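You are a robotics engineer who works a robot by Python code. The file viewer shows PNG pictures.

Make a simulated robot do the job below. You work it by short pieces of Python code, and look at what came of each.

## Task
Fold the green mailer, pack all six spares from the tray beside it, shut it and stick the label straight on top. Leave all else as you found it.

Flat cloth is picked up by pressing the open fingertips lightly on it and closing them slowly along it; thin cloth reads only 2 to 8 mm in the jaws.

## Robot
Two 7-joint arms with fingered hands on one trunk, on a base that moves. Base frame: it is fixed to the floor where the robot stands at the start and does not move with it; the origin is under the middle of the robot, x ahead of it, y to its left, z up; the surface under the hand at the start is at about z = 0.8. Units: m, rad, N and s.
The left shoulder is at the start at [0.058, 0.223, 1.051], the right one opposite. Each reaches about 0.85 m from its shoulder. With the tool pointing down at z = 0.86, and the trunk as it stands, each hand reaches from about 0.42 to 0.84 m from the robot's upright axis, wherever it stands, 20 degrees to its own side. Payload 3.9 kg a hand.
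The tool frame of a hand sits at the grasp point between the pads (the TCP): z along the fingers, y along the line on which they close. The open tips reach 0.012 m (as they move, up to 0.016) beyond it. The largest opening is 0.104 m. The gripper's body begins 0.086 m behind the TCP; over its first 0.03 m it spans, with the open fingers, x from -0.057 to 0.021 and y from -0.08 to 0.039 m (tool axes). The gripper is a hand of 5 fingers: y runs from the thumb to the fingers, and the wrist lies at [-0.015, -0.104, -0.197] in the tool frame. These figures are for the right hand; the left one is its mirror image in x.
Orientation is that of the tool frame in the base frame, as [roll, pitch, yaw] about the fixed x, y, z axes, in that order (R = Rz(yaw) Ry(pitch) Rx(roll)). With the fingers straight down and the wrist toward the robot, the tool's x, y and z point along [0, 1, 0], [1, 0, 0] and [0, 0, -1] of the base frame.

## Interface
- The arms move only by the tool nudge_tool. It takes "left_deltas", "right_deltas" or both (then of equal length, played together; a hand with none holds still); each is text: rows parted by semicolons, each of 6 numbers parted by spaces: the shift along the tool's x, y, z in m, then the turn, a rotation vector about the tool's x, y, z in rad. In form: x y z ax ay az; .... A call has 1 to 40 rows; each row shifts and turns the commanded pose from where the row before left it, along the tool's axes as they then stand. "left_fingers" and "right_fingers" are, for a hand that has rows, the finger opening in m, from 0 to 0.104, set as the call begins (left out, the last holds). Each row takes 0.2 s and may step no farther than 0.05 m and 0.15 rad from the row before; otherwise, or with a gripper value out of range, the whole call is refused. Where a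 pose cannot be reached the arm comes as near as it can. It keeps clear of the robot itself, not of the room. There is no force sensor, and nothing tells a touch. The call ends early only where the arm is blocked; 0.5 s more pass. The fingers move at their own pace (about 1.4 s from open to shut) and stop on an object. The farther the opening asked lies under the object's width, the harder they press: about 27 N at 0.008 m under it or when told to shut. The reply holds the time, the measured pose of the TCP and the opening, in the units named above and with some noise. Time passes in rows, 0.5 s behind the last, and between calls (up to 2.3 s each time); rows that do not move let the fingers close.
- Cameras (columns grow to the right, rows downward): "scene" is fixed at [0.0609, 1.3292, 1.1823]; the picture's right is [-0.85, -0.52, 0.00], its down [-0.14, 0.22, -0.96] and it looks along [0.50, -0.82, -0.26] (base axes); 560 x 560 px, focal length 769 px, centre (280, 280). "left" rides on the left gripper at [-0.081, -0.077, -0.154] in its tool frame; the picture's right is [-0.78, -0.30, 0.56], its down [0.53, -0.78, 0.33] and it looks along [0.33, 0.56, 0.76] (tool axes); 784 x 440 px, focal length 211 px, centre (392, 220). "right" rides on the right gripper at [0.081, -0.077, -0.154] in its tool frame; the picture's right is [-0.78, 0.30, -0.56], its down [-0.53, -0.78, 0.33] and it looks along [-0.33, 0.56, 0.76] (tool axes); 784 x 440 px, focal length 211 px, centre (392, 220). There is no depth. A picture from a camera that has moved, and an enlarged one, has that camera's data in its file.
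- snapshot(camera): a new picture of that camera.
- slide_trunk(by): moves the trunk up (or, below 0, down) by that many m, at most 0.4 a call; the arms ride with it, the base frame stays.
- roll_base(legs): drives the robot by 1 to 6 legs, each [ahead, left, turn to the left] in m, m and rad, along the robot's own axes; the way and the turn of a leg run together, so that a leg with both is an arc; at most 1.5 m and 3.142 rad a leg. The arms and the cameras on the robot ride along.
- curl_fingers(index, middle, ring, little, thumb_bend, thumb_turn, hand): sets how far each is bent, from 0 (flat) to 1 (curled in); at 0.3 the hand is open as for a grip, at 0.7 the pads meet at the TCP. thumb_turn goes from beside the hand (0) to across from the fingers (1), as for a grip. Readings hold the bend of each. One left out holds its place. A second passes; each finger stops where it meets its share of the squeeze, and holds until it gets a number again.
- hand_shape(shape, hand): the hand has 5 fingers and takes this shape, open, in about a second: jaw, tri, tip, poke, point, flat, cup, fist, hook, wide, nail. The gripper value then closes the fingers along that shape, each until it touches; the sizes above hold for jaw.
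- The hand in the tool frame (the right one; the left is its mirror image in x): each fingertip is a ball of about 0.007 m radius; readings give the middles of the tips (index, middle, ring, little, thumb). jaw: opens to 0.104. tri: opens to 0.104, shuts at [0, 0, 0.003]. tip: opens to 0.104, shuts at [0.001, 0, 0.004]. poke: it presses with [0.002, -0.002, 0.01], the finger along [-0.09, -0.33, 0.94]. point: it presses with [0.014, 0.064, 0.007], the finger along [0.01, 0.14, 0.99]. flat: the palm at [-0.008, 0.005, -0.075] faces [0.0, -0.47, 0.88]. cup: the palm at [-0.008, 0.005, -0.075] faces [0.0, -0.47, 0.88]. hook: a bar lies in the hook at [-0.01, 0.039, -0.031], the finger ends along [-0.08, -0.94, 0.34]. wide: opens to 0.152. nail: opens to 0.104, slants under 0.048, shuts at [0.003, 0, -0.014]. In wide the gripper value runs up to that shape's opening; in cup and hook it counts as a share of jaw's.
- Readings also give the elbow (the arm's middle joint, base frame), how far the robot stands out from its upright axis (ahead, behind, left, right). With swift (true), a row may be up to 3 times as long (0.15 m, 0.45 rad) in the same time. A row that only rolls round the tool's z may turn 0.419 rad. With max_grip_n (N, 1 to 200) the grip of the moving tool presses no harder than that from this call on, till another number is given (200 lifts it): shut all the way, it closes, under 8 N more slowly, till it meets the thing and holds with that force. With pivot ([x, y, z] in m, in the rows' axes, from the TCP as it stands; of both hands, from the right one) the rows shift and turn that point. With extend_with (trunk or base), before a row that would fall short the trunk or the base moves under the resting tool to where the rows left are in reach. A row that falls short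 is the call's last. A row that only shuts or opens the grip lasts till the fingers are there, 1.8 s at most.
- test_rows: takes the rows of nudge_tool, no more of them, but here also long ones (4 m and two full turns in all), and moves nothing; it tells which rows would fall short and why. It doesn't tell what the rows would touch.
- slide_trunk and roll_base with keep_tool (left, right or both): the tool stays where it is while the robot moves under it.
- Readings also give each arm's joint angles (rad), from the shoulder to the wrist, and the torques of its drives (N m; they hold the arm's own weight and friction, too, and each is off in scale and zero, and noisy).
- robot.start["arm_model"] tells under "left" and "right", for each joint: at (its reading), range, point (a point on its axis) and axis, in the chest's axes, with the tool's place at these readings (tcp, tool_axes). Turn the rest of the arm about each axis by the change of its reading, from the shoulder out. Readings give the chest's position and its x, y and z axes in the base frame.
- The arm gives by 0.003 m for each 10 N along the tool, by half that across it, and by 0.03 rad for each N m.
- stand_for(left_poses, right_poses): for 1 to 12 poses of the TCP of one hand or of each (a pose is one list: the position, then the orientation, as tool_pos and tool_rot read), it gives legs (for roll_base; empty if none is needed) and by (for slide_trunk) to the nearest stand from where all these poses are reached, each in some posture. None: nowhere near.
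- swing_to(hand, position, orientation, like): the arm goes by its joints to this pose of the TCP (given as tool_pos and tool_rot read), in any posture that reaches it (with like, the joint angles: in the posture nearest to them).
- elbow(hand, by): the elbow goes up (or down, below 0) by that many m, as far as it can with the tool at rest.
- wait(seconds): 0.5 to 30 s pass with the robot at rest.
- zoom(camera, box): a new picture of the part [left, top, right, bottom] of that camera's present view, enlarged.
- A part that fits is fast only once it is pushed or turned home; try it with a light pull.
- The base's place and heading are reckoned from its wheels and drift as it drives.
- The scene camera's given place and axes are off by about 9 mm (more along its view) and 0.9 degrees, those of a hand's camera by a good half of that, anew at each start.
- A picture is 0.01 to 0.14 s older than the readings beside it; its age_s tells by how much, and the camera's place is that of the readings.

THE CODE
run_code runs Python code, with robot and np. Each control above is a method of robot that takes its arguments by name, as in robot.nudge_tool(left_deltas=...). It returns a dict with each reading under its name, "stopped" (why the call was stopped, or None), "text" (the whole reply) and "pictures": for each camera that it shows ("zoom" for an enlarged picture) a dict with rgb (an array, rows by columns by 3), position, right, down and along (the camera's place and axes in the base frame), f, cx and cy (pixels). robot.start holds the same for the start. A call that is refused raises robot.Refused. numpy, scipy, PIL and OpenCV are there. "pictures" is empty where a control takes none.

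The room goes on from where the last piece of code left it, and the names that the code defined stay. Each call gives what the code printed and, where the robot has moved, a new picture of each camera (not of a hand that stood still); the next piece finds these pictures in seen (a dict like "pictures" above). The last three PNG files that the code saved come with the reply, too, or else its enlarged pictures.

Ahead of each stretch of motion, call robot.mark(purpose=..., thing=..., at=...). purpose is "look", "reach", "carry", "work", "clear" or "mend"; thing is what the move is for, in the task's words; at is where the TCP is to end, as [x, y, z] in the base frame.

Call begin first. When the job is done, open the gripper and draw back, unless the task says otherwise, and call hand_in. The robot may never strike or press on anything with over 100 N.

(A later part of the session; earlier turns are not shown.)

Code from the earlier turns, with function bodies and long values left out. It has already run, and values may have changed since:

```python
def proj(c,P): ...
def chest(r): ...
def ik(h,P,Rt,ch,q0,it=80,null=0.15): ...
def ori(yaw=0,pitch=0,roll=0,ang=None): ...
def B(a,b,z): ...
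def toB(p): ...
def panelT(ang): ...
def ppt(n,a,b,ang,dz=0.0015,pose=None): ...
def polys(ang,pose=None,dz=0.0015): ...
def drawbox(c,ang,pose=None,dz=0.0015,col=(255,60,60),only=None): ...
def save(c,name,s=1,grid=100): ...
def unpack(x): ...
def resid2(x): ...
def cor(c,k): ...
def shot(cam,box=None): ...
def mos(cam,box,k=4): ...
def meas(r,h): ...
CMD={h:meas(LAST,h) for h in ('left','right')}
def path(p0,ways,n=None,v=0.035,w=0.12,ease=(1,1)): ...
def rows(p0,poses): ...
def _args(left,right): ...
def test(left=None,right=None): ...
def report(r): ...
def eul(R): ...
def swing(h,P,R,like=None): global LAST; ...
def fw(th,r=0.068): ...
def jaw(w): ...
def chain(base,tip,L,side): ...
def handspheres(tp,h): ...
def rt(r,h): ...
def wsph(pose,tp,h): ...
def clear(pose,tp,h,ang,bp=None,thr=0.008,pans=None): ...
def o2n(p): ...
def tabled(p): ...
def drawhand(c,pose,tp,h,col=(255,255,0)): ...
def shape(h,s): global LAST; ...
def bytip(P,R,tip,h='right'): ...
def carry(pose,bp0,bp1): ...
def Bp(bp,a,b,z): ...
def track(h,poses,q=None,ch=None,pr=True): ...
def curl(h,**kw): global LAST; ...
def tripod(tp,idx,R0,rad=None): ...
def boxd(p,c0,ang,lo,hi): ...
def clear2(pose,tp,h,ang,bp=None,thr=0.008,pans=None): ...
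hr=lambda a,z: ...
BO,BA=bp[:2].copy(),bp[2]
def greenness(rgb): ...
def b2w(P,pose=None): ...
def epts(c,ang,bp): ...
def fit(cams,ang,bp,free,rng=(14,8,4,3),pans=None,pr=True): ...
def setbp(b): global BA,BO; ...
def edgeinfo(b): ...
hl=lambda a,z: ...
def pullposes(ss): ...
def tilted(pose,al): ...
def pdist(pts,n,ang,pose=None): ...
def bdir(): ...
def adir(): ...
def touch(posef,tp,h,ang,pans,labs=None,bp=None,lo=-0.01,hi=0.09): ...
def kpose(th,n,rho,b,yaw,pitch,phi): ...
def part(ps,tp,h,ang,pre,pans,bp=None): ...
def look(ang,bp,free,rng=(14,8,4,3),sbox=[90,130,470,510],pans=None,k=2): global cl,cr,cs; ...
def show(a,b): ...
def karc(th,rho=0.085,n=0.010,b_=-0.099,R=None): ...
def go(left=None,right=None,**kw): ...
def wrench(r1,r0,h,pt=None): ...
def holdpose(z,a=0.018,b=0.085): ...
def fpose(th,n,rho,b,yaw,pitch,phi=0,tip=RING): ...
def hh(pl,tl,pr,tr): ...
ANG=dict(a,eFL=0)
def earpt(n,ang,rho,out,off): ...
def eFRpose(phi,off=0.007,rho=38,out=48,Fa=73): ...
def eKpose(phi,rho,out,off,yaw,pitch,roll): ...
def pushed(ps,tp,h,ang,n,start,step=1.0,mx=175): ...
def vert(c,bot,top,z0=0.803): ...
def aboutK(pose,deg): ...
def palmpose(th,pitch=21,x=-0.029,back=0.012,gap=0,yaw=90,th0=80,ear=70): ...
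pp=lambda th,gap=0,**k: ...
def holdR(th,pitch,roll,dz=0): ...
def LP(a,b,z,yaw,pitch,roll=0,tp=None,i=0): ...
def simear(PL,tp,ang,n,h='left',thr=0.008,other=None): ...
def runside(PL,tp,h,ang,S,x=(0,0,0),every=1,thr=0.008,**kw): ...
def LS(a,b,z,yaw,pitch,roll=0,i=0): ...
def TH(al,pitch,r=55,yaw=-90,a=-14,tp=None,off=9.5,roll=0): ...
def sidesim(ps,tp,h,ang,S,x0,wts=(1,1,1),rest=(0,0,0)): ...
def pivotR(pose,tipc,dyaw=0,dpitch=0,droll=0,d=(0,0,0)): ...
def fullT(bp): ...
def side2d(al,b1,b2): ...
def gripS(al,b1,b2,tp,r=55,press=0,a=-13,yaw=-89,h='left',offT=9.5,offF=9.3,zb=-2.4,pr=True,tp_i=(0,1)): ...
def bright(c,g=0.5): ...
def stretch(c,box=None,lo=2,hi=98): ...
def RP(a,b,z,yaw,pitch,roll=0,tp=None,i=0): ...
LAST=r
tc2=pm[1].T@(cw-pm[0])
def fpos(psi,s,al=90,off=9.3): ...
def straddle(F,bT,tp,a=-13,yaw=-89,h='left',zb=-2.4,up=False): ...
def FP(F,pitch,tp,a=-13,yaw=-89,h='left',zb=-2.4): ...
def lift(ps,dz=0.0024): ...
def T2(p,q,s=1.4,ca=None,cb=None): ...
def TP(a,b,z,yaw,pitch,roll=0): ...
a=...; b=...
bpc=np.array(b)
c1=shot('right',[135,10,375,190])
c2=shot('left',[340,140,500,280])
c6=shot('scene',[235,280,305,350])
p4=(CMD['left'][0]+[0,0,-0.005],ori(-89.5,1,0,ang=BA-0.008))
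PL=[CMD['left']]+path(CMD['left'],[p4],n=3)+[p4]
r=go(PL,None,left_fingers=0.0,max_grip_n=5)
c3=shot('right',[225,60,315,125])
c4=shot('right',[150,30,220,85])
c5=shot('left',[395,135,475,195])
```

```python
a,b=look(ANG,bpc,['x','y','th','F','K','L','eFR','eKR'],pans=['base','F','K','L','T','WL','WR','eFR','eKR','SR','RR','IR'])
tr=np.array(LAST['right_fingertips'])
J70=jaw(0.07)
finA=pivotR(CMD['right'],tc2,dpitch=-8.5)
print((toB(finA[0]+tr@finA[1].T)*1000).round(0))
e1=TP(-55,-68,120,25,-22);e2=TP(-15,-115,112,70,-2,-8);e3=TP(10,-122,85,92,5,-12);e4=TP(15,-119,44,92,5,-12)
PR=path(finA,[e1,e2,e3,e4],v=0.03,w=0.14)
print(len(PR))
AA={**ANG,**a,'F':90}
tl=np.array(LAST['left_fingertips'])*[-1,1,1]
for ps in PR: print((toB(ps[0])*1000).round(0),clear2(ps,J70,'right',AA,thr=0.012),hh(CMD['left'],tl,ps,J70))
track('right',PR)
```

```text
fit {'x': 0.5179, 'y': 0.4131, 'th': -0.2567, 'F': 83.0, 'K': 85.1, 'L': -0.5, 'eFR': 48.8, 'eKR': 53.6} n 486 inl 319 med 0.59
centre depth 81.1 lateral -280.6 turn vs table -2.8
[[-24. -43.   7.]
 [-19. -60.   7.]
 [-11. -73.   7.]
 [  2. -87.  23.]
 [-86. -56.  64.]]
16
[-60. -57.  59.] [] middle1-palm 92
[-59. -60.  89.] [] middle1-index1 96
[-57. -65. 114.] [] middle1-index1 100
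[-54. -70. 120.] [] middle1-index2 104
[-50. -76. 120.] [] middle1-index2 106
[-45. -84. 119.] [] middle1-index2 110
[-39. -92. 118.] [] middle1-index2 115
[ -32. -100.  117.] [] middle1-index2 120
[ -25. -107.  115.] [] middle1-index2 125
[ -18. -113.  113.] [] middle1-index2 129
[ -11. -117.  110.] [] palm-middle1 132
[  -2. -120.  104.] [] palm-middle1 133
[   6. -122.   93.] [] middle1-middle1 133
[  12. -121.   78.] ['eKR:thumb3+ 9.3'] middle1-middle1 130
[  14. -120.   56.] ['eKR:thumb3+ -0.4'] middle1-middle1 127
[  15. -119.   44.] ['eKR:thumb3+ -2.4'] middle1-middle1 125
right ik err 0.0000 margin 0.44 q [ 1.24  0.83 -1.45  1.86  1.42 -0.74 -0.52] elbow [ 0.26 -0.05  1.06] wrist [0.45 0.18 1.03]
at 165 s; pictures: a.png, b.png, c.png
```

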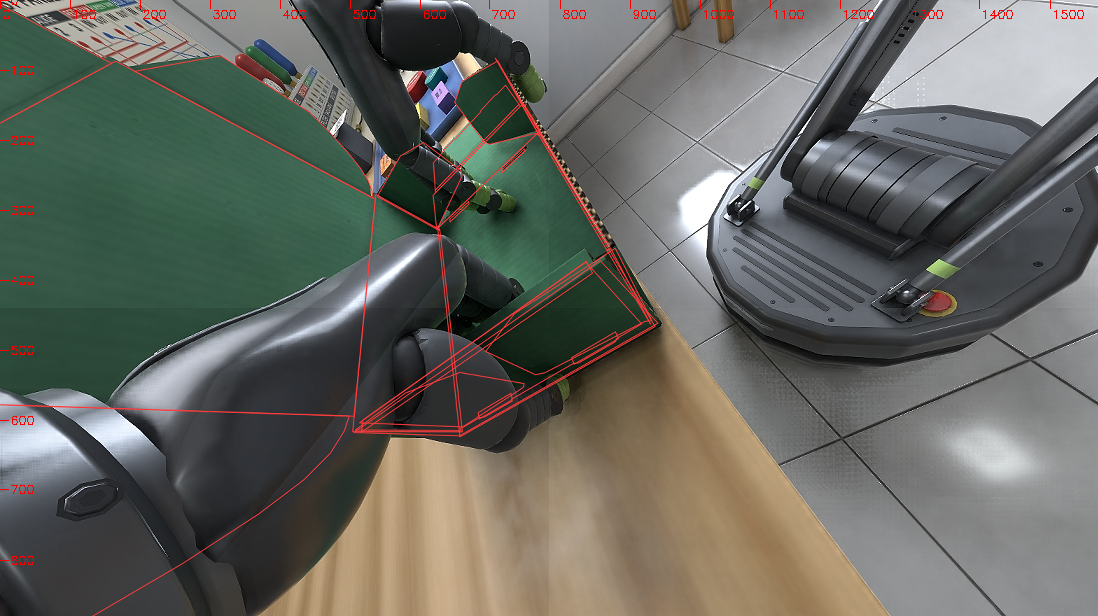

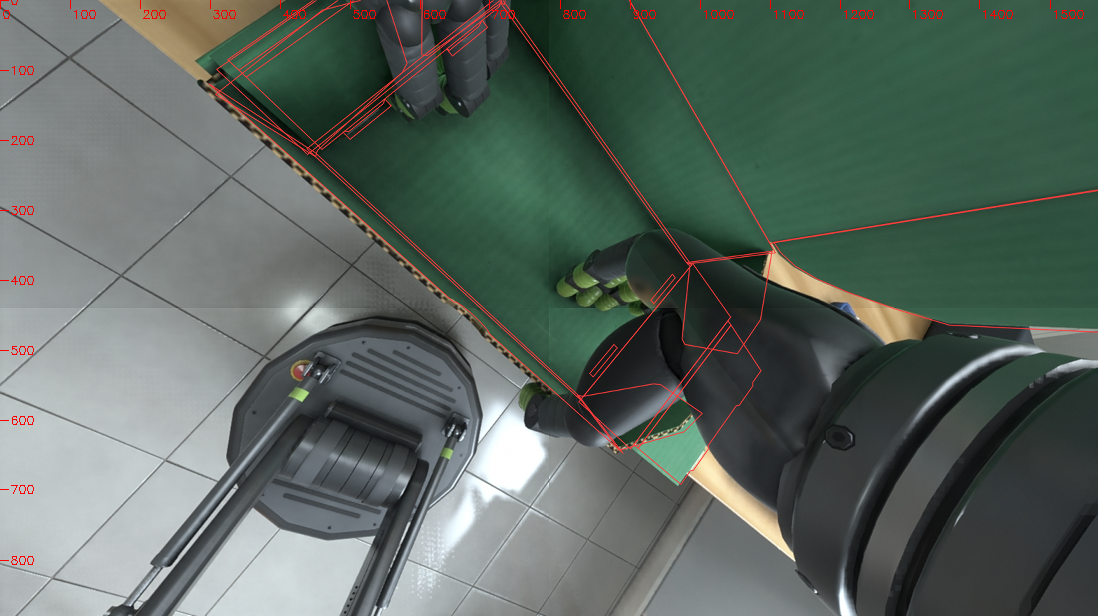

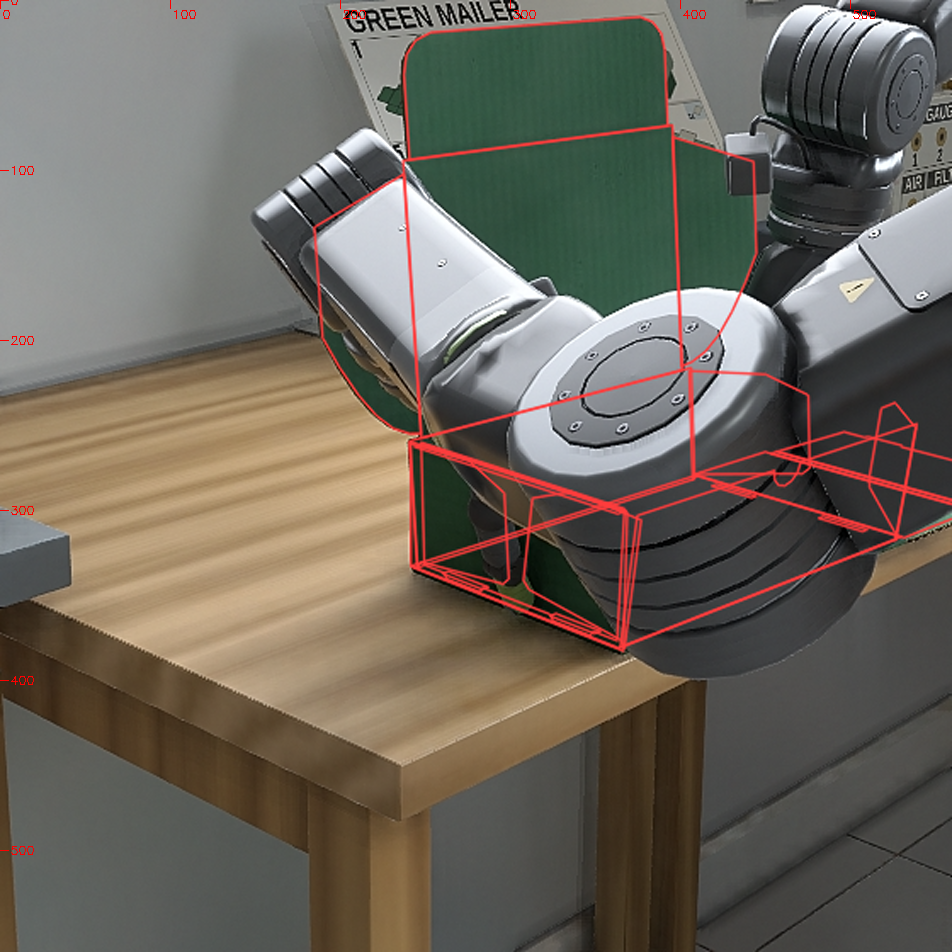

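```python
ANG.update(a)
finA=pivotR(CMD['right'],tc2,dpitch=-7,d=(0,0,-0.001))
PR=path(CMD['right'],[finA],n=4)
robot.mark(purpose='work',thing='front wall of the green mailer',at=finA[0].round(3).tolist())
r=go(None,PR)
pf=proj(shot('right',[0,0,784,440]),B(-0.04,0.111,0.003)) if False else None
def zoomat(cam,P,w=90):
    c=mos(cam,None,1);u=proj(c,P);k=c['rgb'].shape[1]/(784 if cam!='scene' else 560);u=u/k
    h=w*0.6 if cam!='scene' else w
    W_,H_=(784,440) if cam!='scene' else (560,560)
    x0=int(np.clip(u[0]-w/2,0,W_-w));y0=int(np.clip(u[1]-h/2,0,H_-h))
    return shot(cam,[x0,y0,int(x0+w),int(y0+h)])
c3=zoomat('right',B(-0.045,0.111,0.003));save(bright(c3,0.6),'a.png',1.3)
c4=zoomat('right',B(-0.075,0.115,0.074),70);save(bright(c4,0.6),'b.png',1.3)
c5=shot('left',[395,135,475,195]);save(bright(c5,0.6),'c.png',1.3)
```

```text
t 165.9 stopped None
left B [-16.1 114.2  17. ] err mm [1.3 0.1 3.5] rot [-0.001  0.004 -0.005] w 0.0116 q [ 0.95  0.61 -0.88  1.41  1.6  -1.44 -1.19] el [0.32 0.79 0.99]
   bend [0.7, 0.68, 0.69, 0.7, 0.65, 1.0] tipsB [[-22.4, 106.8, 14.1], [-5.3, 104.8, 14.4], [11.3, 104.1, 17.0], [26.0, 105.6, 29.5], [-16.5, 127.6, 15.0]]
right B [-60.4 -55.   45. ] err mm [1.5 0.3 3.5] rot [-0.02   0.002  0.007] w 0.0694 q [ 1.72  0.29 -1.95  1.64  1.62 -1.22  1.34] el [0.37 0.09 1.17]
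   bend [0.35, 0.33, 0.31, 0.31, 0.5, 0.98] tipsB [[-22.9, -42.8, 11.5], [-16.8, -59.1, 9.5], [-9.0, -73.3, 10.4], [2.7, -87.2, 27.1], [-87.0, -56.3, 64.2]]
EXTRA ["right joints allow a turn about the tool's z of: [1.745, -2.443]"]
at 166 s; pictures: scene, right, a.png, b.png, c.png
```

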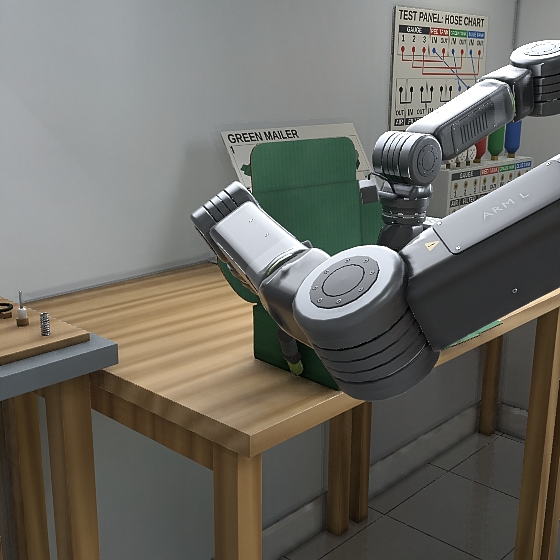

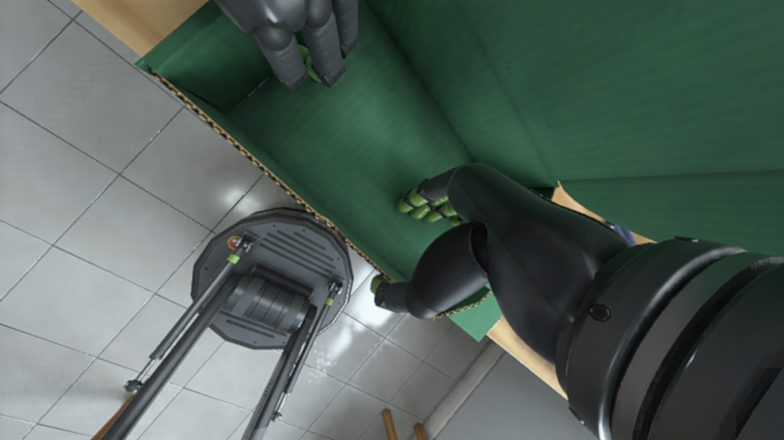

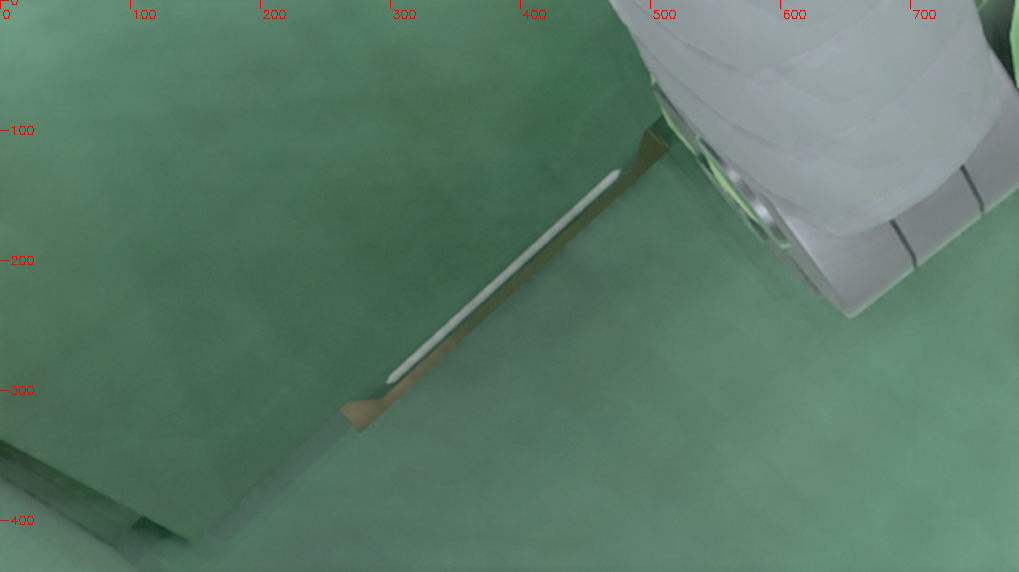

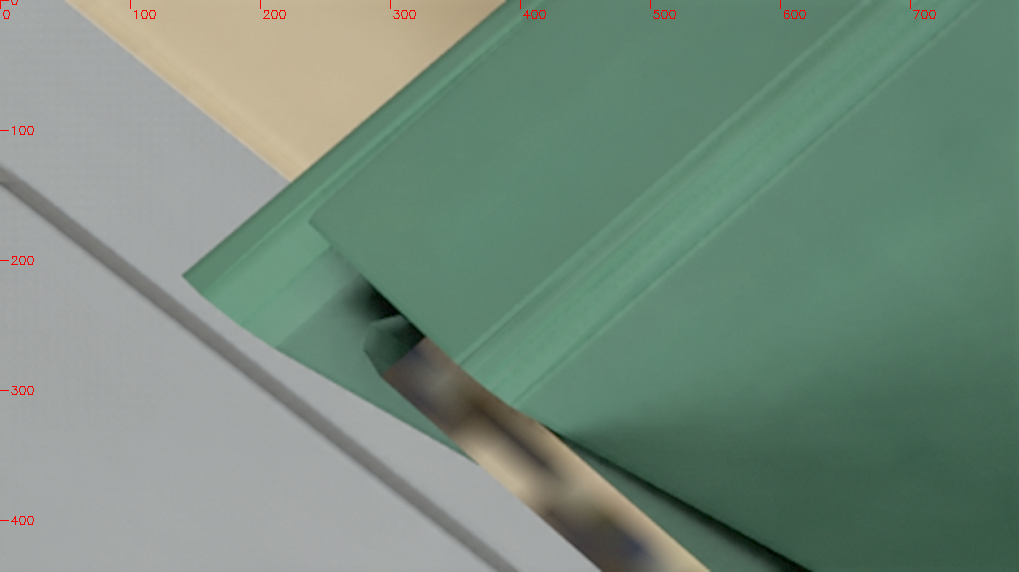

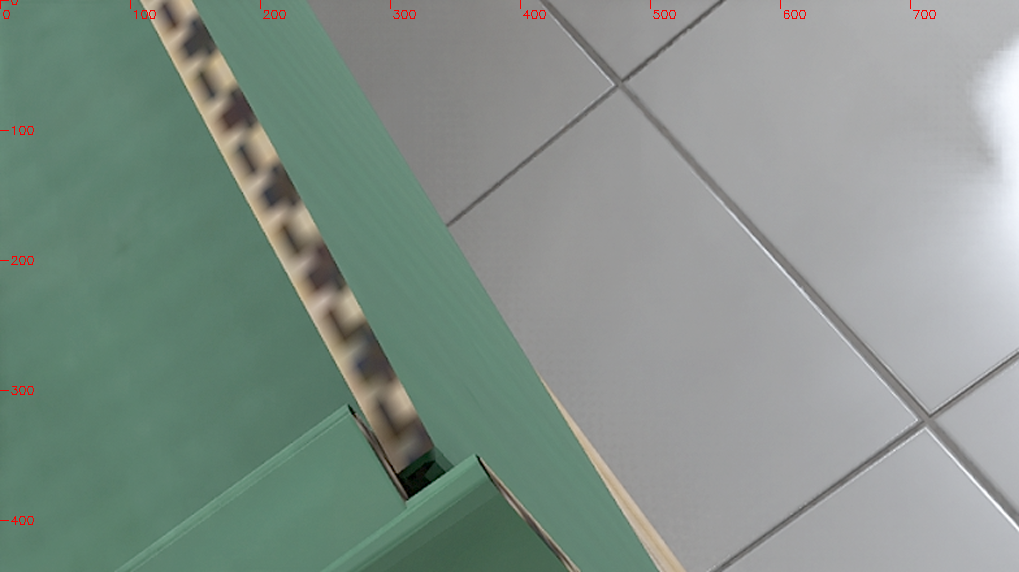

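```python
ANG.update(F=90,K=84.3,L=0.5,SL=90,RL=72,IL=108)
pl=meas(LAST,'left');tl=np.array(LAST['left_fingertips'])*[-1,1,1]
def hhv(pl,tl,pr,tr):
    p,r1,l=wsph(pl,tl,'left');q_,r2,m=wsph(pr,tr,'right');D=np.linalg.norm(p[:,None]-q_[None],axis=-1)-r1[:,None]-r2[None];return D.min()*1000
for w,pitch in [(0.02,35),(0.028,35),(0.028,45),(0.04,50)]:
  tp=jaw(w)
  for yaw in (5,20,35):
    for roll in (0,15):
      ps=RP(-62,113,85,yaw,pitch,roll,tp,0)
      t=toB(ps[0]+tp@ps[1].T)*1000
      q,e,m,pts=ik('right',ps[0],ps[1],chest(LAST),np.array(LAST['right_joint angles']),it=120,null=0.03)
      print(w,pitch,yaw,roll,'mid',t[1].round(0),'ring',t[2].round(0),'thumb',t[4].round(0),hh(pl,tl,ps,tp),'ik %.3f m %.2f'%(e,m),clear2(ps,tp,'right',ANG,thr=0.002))
```

```text
0.02 35 5 0 mid [-60.  96.  85.] ring [-60.  80.  89.] thumb [-90. 105.  66.] palm-middle2 10 ik 0.000 m 0.01 ['RL:index3- 1.4']
0.02 35 5 15 mid [-58.  97.  81.] ring [-55.  80.  82.] thumb [-89. 105.  65.] palm-middle2 7 ik 0.000 m 0.28 ['RL:index3- 1.4']
0.02 35 20 0 mid [-56.  97.  85.] ring [-52.  81.  89.] thumb [-87.  98.  66.] palm-ring2 4 ik 0.000 m 0.27 ['F:thumb3- 1.4', 'RL:index3- 1.4']
0.02 35 20 15 mid [-54.  99.  81.] ring [-47.  83.  82.] thumb [-86.  98.  65.] palm-ring2 -1 ik 0.000 m 0.54 ['F:thumb3- 0.6', 'RL:index3- 1.4']
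0.02 35 35 0 mid [-52.  99.  85.] ring [-44.  85.  89.] thumb [-82.  92.  66.] palm-ring2 -4 ik 0.000 m 0.54 ['F:thumb3- -3.4', 'RL:index3- 1.4']
0.02 35 35 15 mid [-50. 101.  81.] ring [-40.  88.  82.] thumb [-82.  92.  65.] palm-ring2 -10 ik 0.000 m 0.53 ['F:thumb3- -4.2', 'RL:index3- 1.4']
0.028 35 5 0 mid [-60.  96.  85.] ring [-60.  80.  89.] thumb [-97. 104.  62.] palm-middle2 10 ik 0.001 m 0.01 ['RL:index3- 1.4']
0.028 35 5 15 mid [-58.  97.  81.] ring [-55.  80.  82.] thumb [-96. 104.  60.] palm-middle2 7 ik 0.000 m 0.28 ['RL:index3- 1.4']
0.028 35 20 0 mid [-56.  97.  85.] ring [-52.  81.  89.] thumb [-93.  95.  62.] palm-ring2 4 ik 0.000 m 0.26 ['RL:index3- 1.4']
0.028 35 20 15 mid [-54.  99.  81.] ring [-47.  83.  82.] thumb [-92.  96.  60.] palm-ring2 -1 ik 0.000 m 0.54 ['RL:index3- 1.4']
0.028 35 35 0 mid [-52.  99.  85.] ring [-44.  85.  89.] thumb [-88.  88.  62.] palm-ring2 -4 ik 0.000 m 0.55 ['F:thumb3- 1.9', 'RL:index3- 1.4']
0.028 35 35 15 mid [-50. 101.  81.] ring [-40.  88.  82.] thumb [-87.  88.  60.] palm-ring2 -10 ik 0.000 m 0.53 ['F:thumb3- 1.1', 'RL:index3- 1.4']
0.028 45 5 0 mid [-60.  96.  85.] ring [-61.  80.  88.] thumb [-92. 104.  56.] palm-middle2 13 ik 0.000 m 0.20 ['RL:index3- 1.4']
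0.028 45 5 15 mid [-57.  97.  82.] ring [-55.  80.  82.] thumb [-91. 105.  55.] palm-middle2 9 ik 0.000 m 0.37 ['RL:index3- 1.4']
0.028 45 20 0 mid [-56.  97.  85.] ring [-52.  81.  88.] thumb [-89.  97.  56.] palm-ring2 8 ik 0.000 m 0.40 ['RL:index3- 1.4']
0.028 45 20 15 mid [-53.  99.  82.] ring [-47.  83.  82.] thumb [-88.  97.  55.] palm-ring2 1 ik 0.000 m 0.56 ['RL:index3- 1.4']
0.028 45 35 0 mid [-52.  99.  85.] ring [-44.  85.  88.] thumb [-84.  91.  56.] palm-ring2 -1 ik 0.000 m 0.57 ['F:thumb3- -1.9', 'RL:index3- 1.4']
0.028 45 35 15 mid [-50. 102.  82.] ring [-39.  88.  82.] thumb [-83.  91.  55.] palm-ring2 -8 ik 0.000 m 0.57 ['F:thumb3- -2.9', 'RL:index3- 1.4']
0.04 50 5 0 mid [-60.  96.  85.] ring [-61.  80.  88.] thumb [-97. 104.  44.] palm-middle2 15 ik 0.000 m 0.21 ['RL:index3- 1.4']
0.04 50 5 15 mid [-57.  97.  82.] ring [-54.  80.  83.] thumb [-96. 104.  43.] palm-middle2 11 ik 0.000 m 0.38 ['RL:index3- 1.4']
0.04 50 20 0 mid [-56.  97.  85.] ring [-52.  81.  88.] thumb [-94.  95.  44.] palm-ring3 10 ik 0.000 m 0.41 ['RL:index3- 1.4']
0.04 50 20 15 mid [-53.  99.  82.] ring [-46.  83.  83.] thumb [-92.  96.  43.] palm-ring2 3 ik 0.000 m 0.56 ['RL:index3- 1.4']
0.04 50 35 0 mid [-52.  99.  85.] ring [-44.  85.  88.] thumb [-88.  88.  44.] palm-ring3 1 ik 0.000 m 0.59 ['RL:index3- 1.4']
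0.04 50 35 15 mid [-49. 102.  82.] ring [-39.  89.  83.] thumb [-87.  88.  43.] palm-ring2 -7 ik 0.000 m 0.60 ['F:thumb3- 1.2', 'RL:index3- 1.4']
at 166 s; pictures: none, as the robot has not moved
```

```python
J28=jaw(0.028)
prs=RP(-63,114,84,15,50,0,J28,0)
hov=RP(-68,112,93,15,50,0,J28,0)
print((toB(prs[0]+J28@prs[1].T)*1000).round(0),clear2(prs,J28,'right',ANG,thr=0.012),hh(pl,tl,prs,J28))
w1=pivotR(CMD['right'],tr[4],dpitch=6,d=-adir()*0.008+np.array([0,0,0.016]))
w2=TP(-78,-25,84,14,-8);w3=TP(-84,45,88,15,28)
PR=path(CMD['right'],[w1,w2,w3,hov],v=0.03,w=0.14,ease=(0,1));print(len(PR))
for i,ps in enumerate(PR):
    f=min(1,(i+1)*0.2/0.9);tp=tr+(J28-tr)*f
    print((toB(ps[0])*1000).round(0),(toB(ps[0]+ps[1]@tp[4])*1000).round(0),clear2(ps,tp,'right',{**ANG,'F':85},thr=0.010),hh(pl,tl,ps,tp))
track('right',PR);test(None,PR+[prs])
```

```text
[[-63. 114.  84.]
 [-58.  98.  84.]
 [-56.  81.  87.]
 [-62.  64.  97.]
 [-89. 101.  52.]] ['F:thumb3- 2.9', 'eFL:index3+ 6.9', 'SL:index3+ 4.2', 'RL:index3- 0.5', 'IL:index3+ 1.9'] palm-middle2 12
12
[-69. -54.  63.] [-95. -56.  78.] ['F:thumb3- 4.8'] middle1-palm 93
[-72. -46.  74.] [-98. -50.  83.] [] middle1-index1 88
[-75. -34.  81.] [-100.  -39.   86.] [] middle1-index1 79
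[-79. -22.  84.] [-101.  -27.   84.] [] middle1-index1 72
[-81.  -9.  86.] [-102.  -14.   83.] [] palm-index1 66
[-82.   6.  87.] [-103.    1.   81.] [] index1-index2 57
[-83.  22.  88.] [-102.   17.   79.] [] palm-index2 46
[-84.  39.  88.] [-102.   35.   76.] [] palm-index2 35
[-84.  58.  87.] [-100.   53.   73.] ['F:thumb3- 8.5'] palm-index3 28
[-84.  78.  84.] [-98.  74.  68.] ['F:thumb3- 6.0'] palm-middle2 21
[-83.  94.  81.] [-95.  91.  63.] ['F:thumb3- 3.7'] palm-middle3 18
[-82. 102.  80.] [-94.  99.  61.] ['F:thumb3- 2.6', 'RL:index3- 9.5'] palm-middle3 18
right ik err 0.0000 margin 0.04 q [ 1.04 -0.11 -1.85  1.73 -0.53 -1.88  1.67] elbow [0.32 0.23 0.96] wrist [0.25 0.52 0.93]
every row is in reach
right fingertips at the last pose, as now bent (base frame): [[0.506, 0.539, 0.908], [0.507, 0.522, 0.911], [0.507, 0.506, 0.916], [0.492, 0.49, 0.926], [0.449, 0.536, 0.846]]
at 166 s; pictures: scene
```

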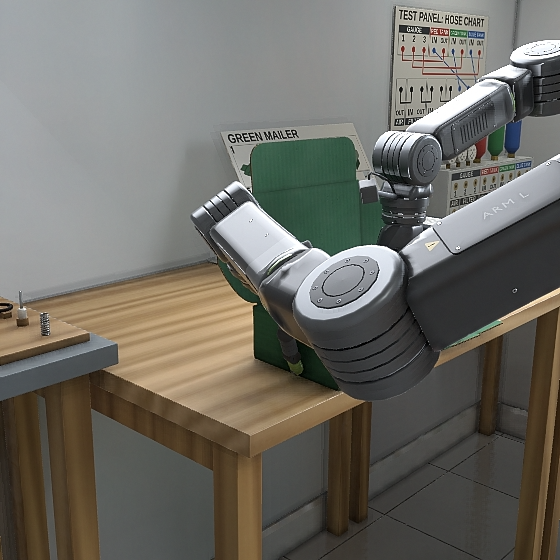

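```python
prs=RP(-63,114,84,18,50,0,J28,0);hov=RP(-67,113,93,18,50,0,J28,0)
PR=path(CMD['right'],[w1,w2,w3,hov],v=0.03,w=0.14,ease=(0,1))
robot.mark(purpose='reach',thing='top of the left inner wall of the green mailer',at=prs[0].round(3).tolist())
r=go(None,PR,right_fingers=0.028,max_grip_n=200)
c5=shot('left',[375,115,495,205]);save(bright(c5,0.6),'c.png',1.3)
a,b=fit([mos('left',None,2),mos('right',None,2),shot('scene',[90,130,470,510])],{**ANG,'F':85,'eKR':62},bpc,['x','y','th','F','K','eFR','eKR'],pans=['base','F','K','L','T','WL','WR','eFR','eKR','SR','RR','IR','SL'])
save(drawbox(mos('left',None,2),a,b),'a.png',0.7)
```

```text
t 168.7 stopped None
left B [-15.4 112.5  15.5] err mm [ 2.1 -1.6  2. ] rot [-0.003  0.004 -0.003] w 0.0117 q [ 0.95  0.61 -0.89  1.42  1.6  -1.44 -1.19] el [0.32 0.79 0.99]
   bend [0.7, 0.68, 0.69, 0.7, 0.65, 1.0] tipsB [[-19.8, 104.8, 13.3], [-4.6, 103.1, 12.9], [12.1, 102.4, 15.5], [26.7, 103.8, 28.1], [-15.7, 125.9, 13.5]]
right B [-81.6 103.3  79.2] err mm [-1.1  1.  -0.3] rot [ 0.002 -0.    -0.003] w 0.0279 q [ 1.48 -0.29 -2.22  1.78  0.03 -1.97  2.2 ] el [0.37 0.28 1.09]
   bend [0.59, 0.59, 0.59, 0.59, 0.59, 1.0] tipsB [[-67.4, 114.4, 93.3], [-62.3, 97.7, 92.6], [-59.2, 82.5, 97.2], [-63.1, 63.5, 104.3], [-94.0, 99.8, 59.6]]
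EXTRA ["right joints allow a turn about the tool's z of: [0.175, -1.571]"]
fit {'x': 0.5154, 'y': 0.4121, 'th': -0.2512, 'F': 83.7, 'K': 83.8, 'eFR': 516.1, 'eKR': 67.1} n 566 inl 338 med 0.7
at 169 s; pictures: scene, right, c.png, a.png
```

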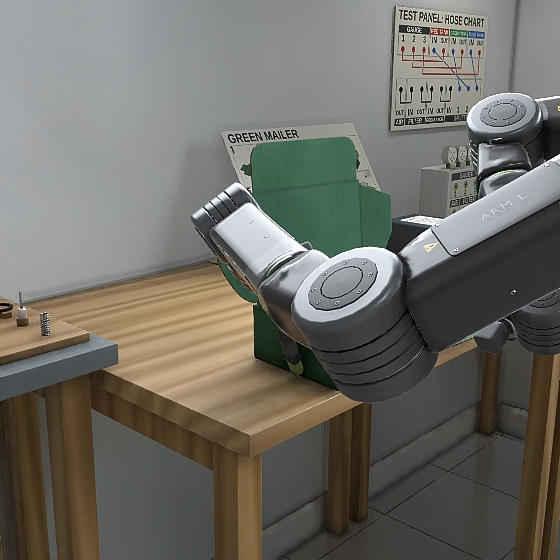

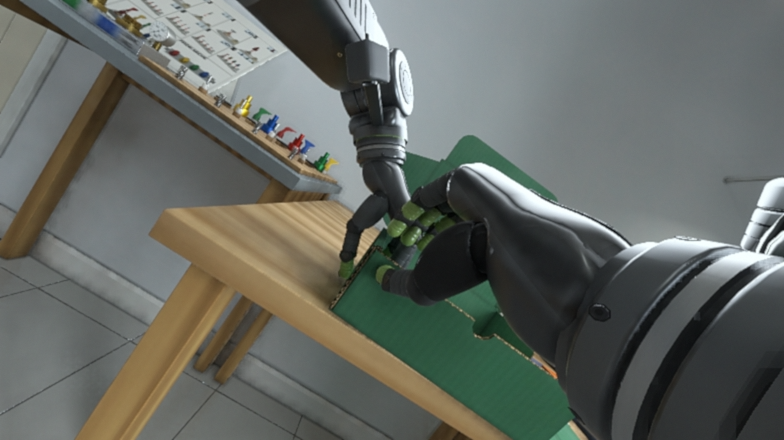

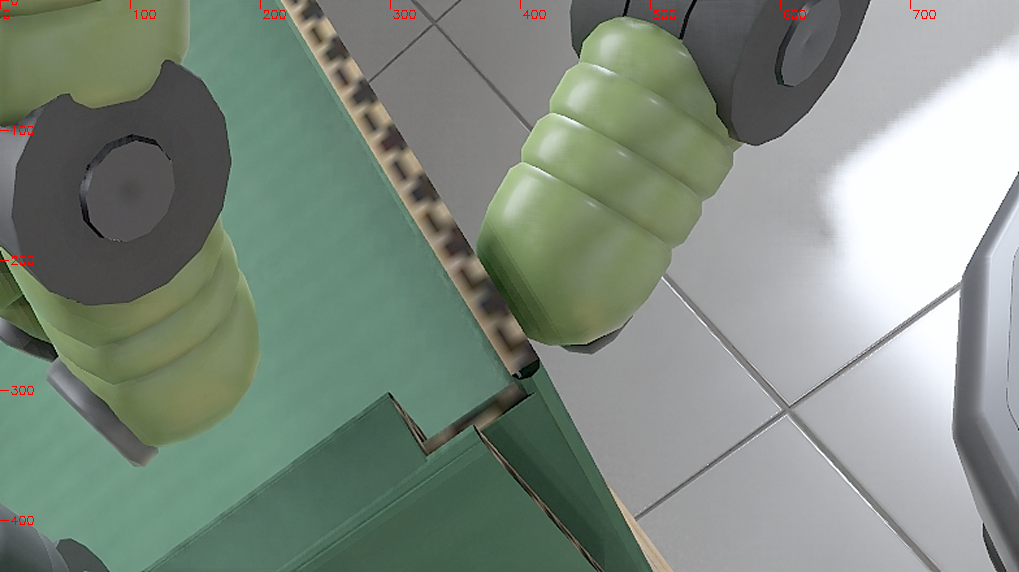

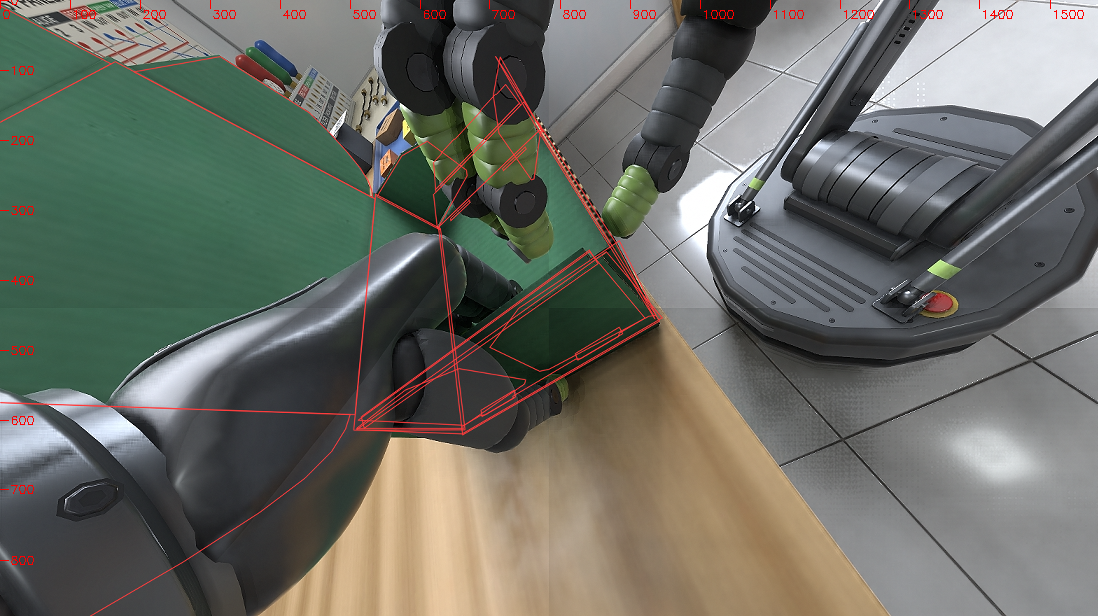

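```python
bpc=np.array(b);setbp(bpc);ANG.update(eKR=67,eFR=50)
c6=zoomat('right',B(-0.075,0.115,0.074),70);save(bright(c6,0.6),'a.png',1.3)
c7=shot('left',[395,135,475,195])
q1=RP(-61.5,113.5,87,18,50,0,J28,0);q2=RP(-61,113.5,76,18,50,0,J28,0)
print((toB(q1[0]+J28@q1[1].T)*1000).round(1))
PR=path(CMD['right'],[q1],n=2)+path(q1,[q2],n=4,ease=(0,1))
test(None,PR)
robot.mark(purpose='work',thing='top of the left inner wall of the green mailer',at=q2[0].round(3).tolist())
r=go(None,PR)
c8=zoomat('right',B(-0.075,0.115,0.074),70);save(bright(c8,0.6),'b.png',1.3)
c9=shot('left',[395,135,475,195]);save(bright(c9,0.6),'c.png',1.3)
```

```text
[[-61.5 113.5  87. ]
 [-55.9  97.4  87. ]
 [-53.2  81.2  90.2]
 [-58.3  63.9  99.8]
 [-86.5  99.3  55.1]]
every row is in reach
right fingertips at the last pose, as now bent (base frame): [[0.484, 0.537, 0.876], [0.486, 0.52, 0.876], [0.484, 0.504, 0.88], [0.477, 0.488, 0.888], [0.456, 0.53, 0.843]]
t 170.4 stopped None
left B [-12.7 114.   15.3] err mm [ 2.  -1.7  1.8] rot [-0.003  0.004 -0.003] w 0.0117 q [ 0.95  0.61 -0.89  1.41  1.6  -1.44 -1.19] el [0.32 0.79 0.99]
   bend [0.7, 0.68, 0.69, 0.7, 0.65, 1.0] tipsB [[-17.2, 106.3, 13.1], [-2.0, 104.6, 12.7], [14.7, 103.8, 15.3], [29.4, 105.1, 27.9], [-12.9, 127.4, 13.3]]
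right B [-75.1 102.3  66.2] err mm [-0.6 -0.6  3.7] rot [-0.001 -0.002  0.003] w 0.0271 q [ 1.33 -0.21 -2.15  1.74 -0.17 -1.94  2.06] el [0.36 0.25 1.05]
   bend [0.58, 0.59, 0.59, 0.59, 0.61, 1.0] tipsB [[-59.4, 113.4, 81.0], [-55.8, 96.5, 79.6], [-52.8, 81.2, 84.2], [-56.8, 62.2, 91.2], [-85.4, 99.0, 46.2]]
EXTRA ["right joints allow a turn about the tool's z of: [0.698, -1.92]"]
at 170 s; pictures: scene, right, a.png, b.png, c.png
```

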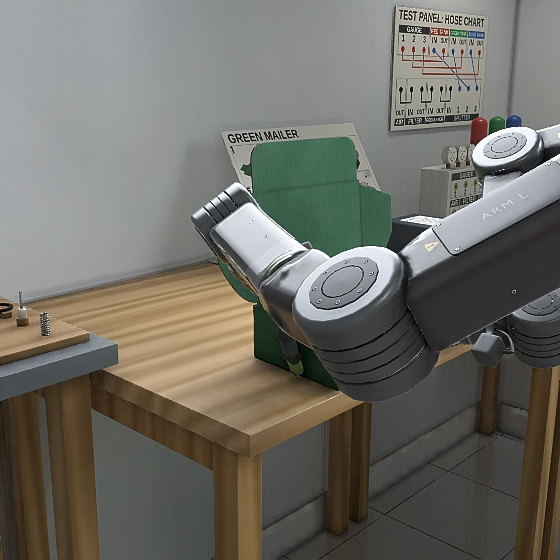

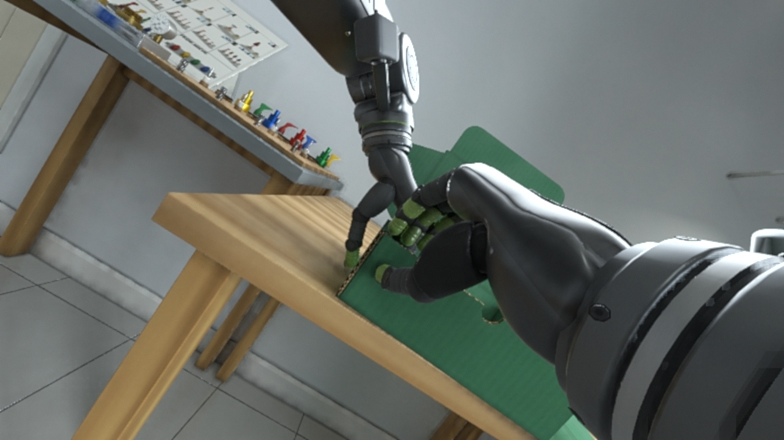

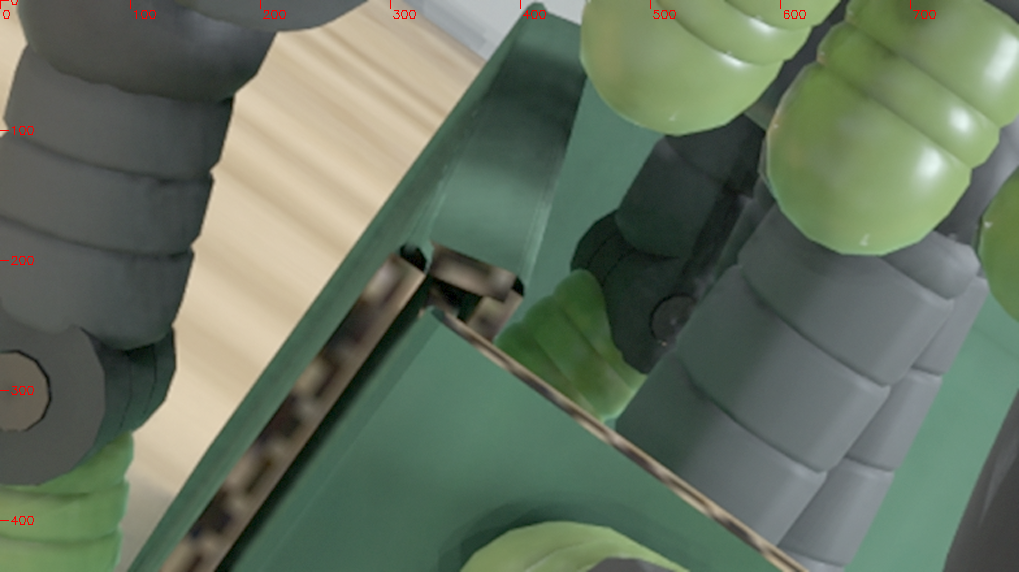

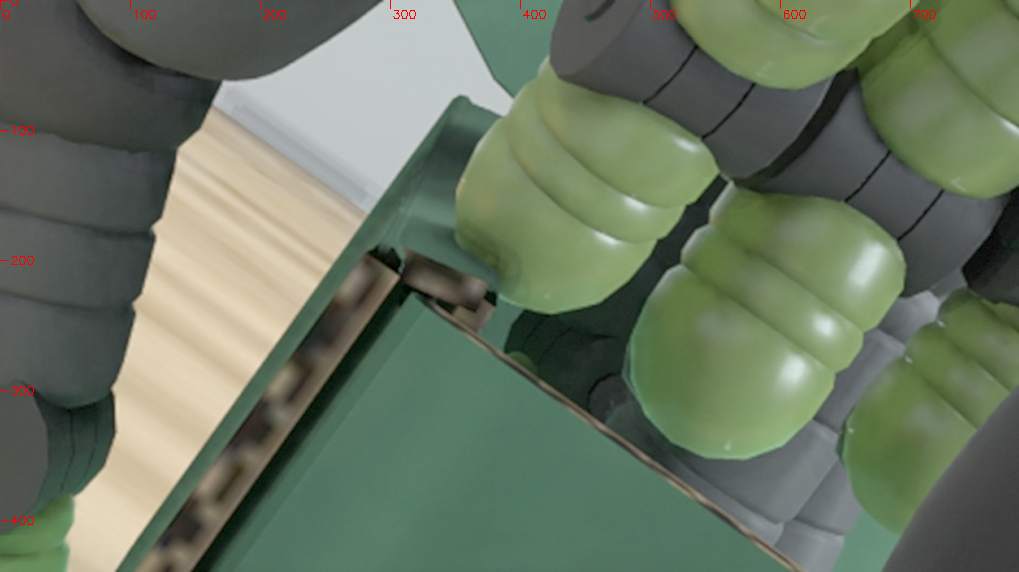

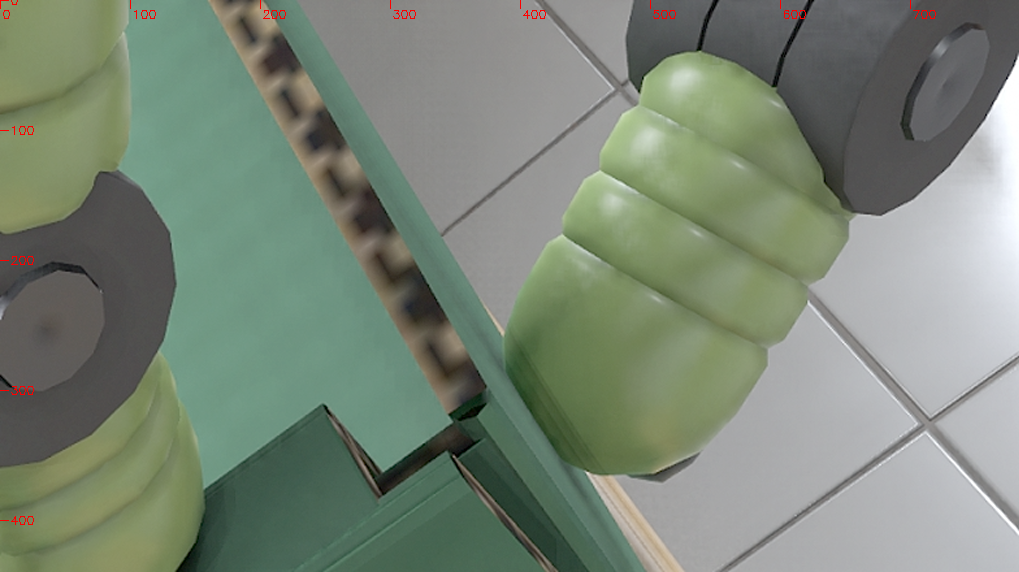

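```python
q3=RP(-60.5,113.5,70,18,50,0,J28,0)
PR=path(CMD['right'],[q3],n=3)
robot.mark(purpose='work',thing='top of the left inner wall of the green mailer',at=q3[0].round(3).tolist())
r=go(None,PR)
c10=zoomat('right',B(-0.075,0.115,0.074),70);save(bright(c10,0.6),'b.png',1.3)
c11=shot('left',[395,135,475,195]);save(bright(c11,0.6),'c.png',1.3)
c12=shot('scene',[235,280,305,350]);save(bright(c12,0.6),'a.png',1.3)
```

```text
t 171.6 stopped None
left B [-13.1 113.9  15.5] err mm [ 1.6 -1.8  2. ] rot [-0.003  0.004 -0.003] w 0.0116 q [ 0.95  0.61 -0.88  1.41  1.6  -1.44 -1.19] el [0.32 0.8  0.98]
   bend [0.7, 0.68, 0.69, 0.7, 0.65, 1.0] tipsB [[-17.6, 106.2, 13.3], [-2.4, 104.5, 12.9], [14.3, 103.7, 15.5], [29.0, 105.0, 28.1], [-12.6, 126.8, 13.1]]
right B [-76.6 102.4  63.9] err mm [-2.6 -0.4  7.4] rot [-0.011 -0.002  0.008] w 0.0297 q [ 1.27 -0.18 -2.11  1.73 -0.26 -1.92  2.  ] el [0.36 0.24 1.02]
   bend [0.56, 0.59, 0.59, 0.59, 0.58, 1.0] tipsB [[-61.0, 114.0, 79.7], [-57.5, 96.4, 77.4], [-54.5, 81.2, 81.9], [-58.6, 62.1, 88.8], [-88.2, 99.0, 45.2]]
EXTRA ["right joints allow a turn about the tool's z of: [0.698, -1.92]"]
at 172 s; pictures: scene, b.png, c.png, a.png
```

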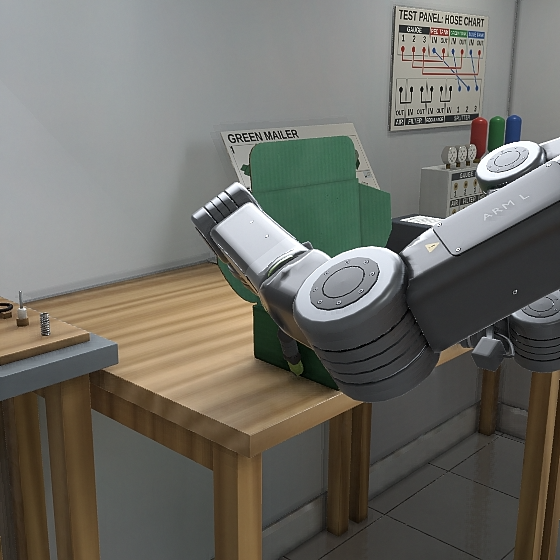

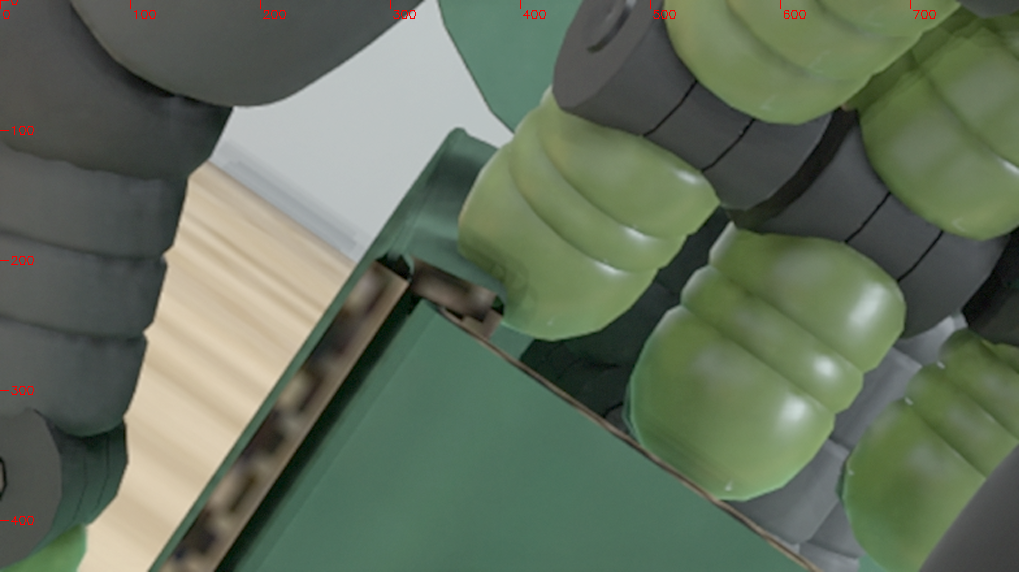

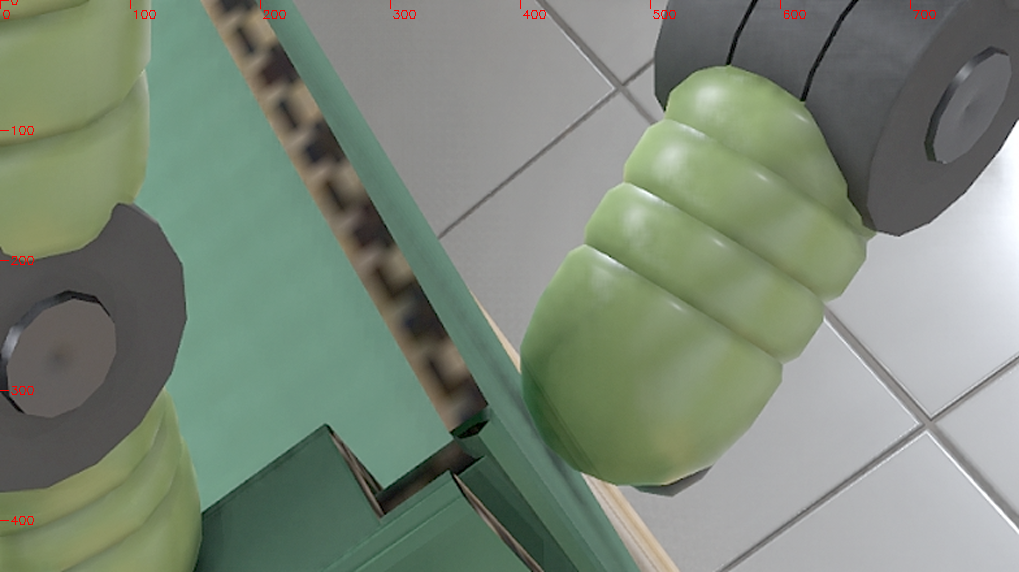

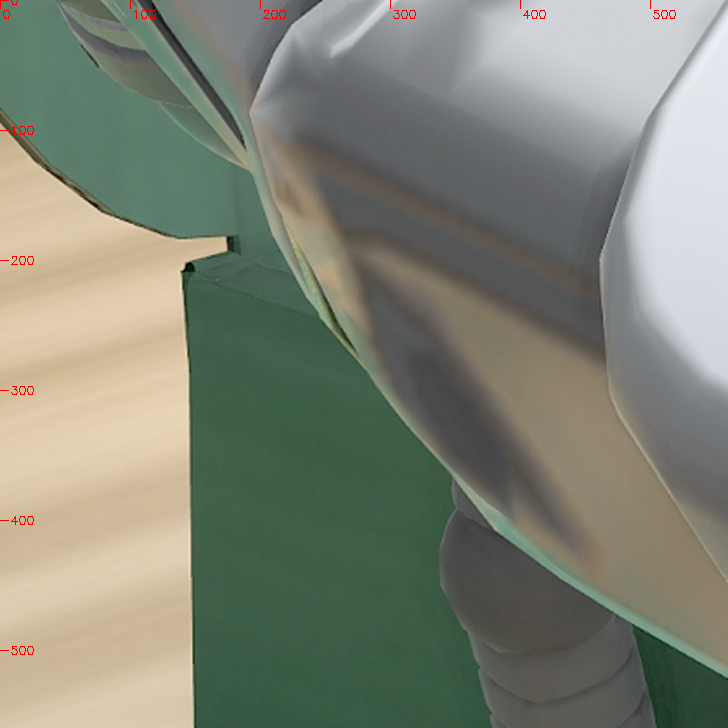

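```python
t=toB(CMD['left'][0])*1000
p5=TP(t[0]+3,t[1],30,-90,2)
PL=[CMD['left']]+path(CMD['left'],[p5],n=3,ease=(1,0))
robot.mark(purpose='clear',thing='left inner wall of the green mailer',at=p5[0].round(3).tolist())
r=go(PL,None,left_fingers=0.05,max_grip_n=200)
c10=zoomat('right',B(-0.075,0.115,0.074),70);save(bright(c10,0.6),'b.png',1.3)
c11=zoomat('left',B(-0.06,0.11,0.05),130);save(bright(c11,0.6),'c.png',1.3)
```

```text
t 174.9 stopped None
left B [-11.  115.4  32. ] err mm [ 0.7 -0.3  2. ] rot [-0.001  0.005  0.002] w 0.0496 q [ 0.97  0.61 -0.87  1.42  1.62 -1.46 -1.18] el [0.33 0.79 0.99]
   bend [0.51, 0.51, 0.51, 0.51, 0.5, 1.0] tipsB [[-16.5, 83.4, 28.9], [0.6, 83.2, 29.0], [15.7, 84.3, 32.4], [30.4, 81.3, 46.9], [-10.8, 148.6, 28.3]]
right B [-74.6 103.1  65.8] err mm [-0.6  0.3  9.3] rot [-0.016  0.001  0.011] w 0.0294 q [ 1.27 -0.18 -2.1   1.73 -0.26 -1.92  2.  ] el [0.35 0.24 1.03]
   bend [0.59, 0.59, 0.59, 0.59, 0.58, 1.0] tipsB [[-59.6, 113.3, 80.6], [-55.5, 97.1, 79.3], [-52.6, 81.8, 83.8], [-56.7, 62.7, 90.5], [-85.7, 99.7, 46.5]]
EXTRA ["left joints allow a turn about the tool's z of: [2.094, -2.443]"]
at 175 s; pictures: scene, left, b.png, c.png
```

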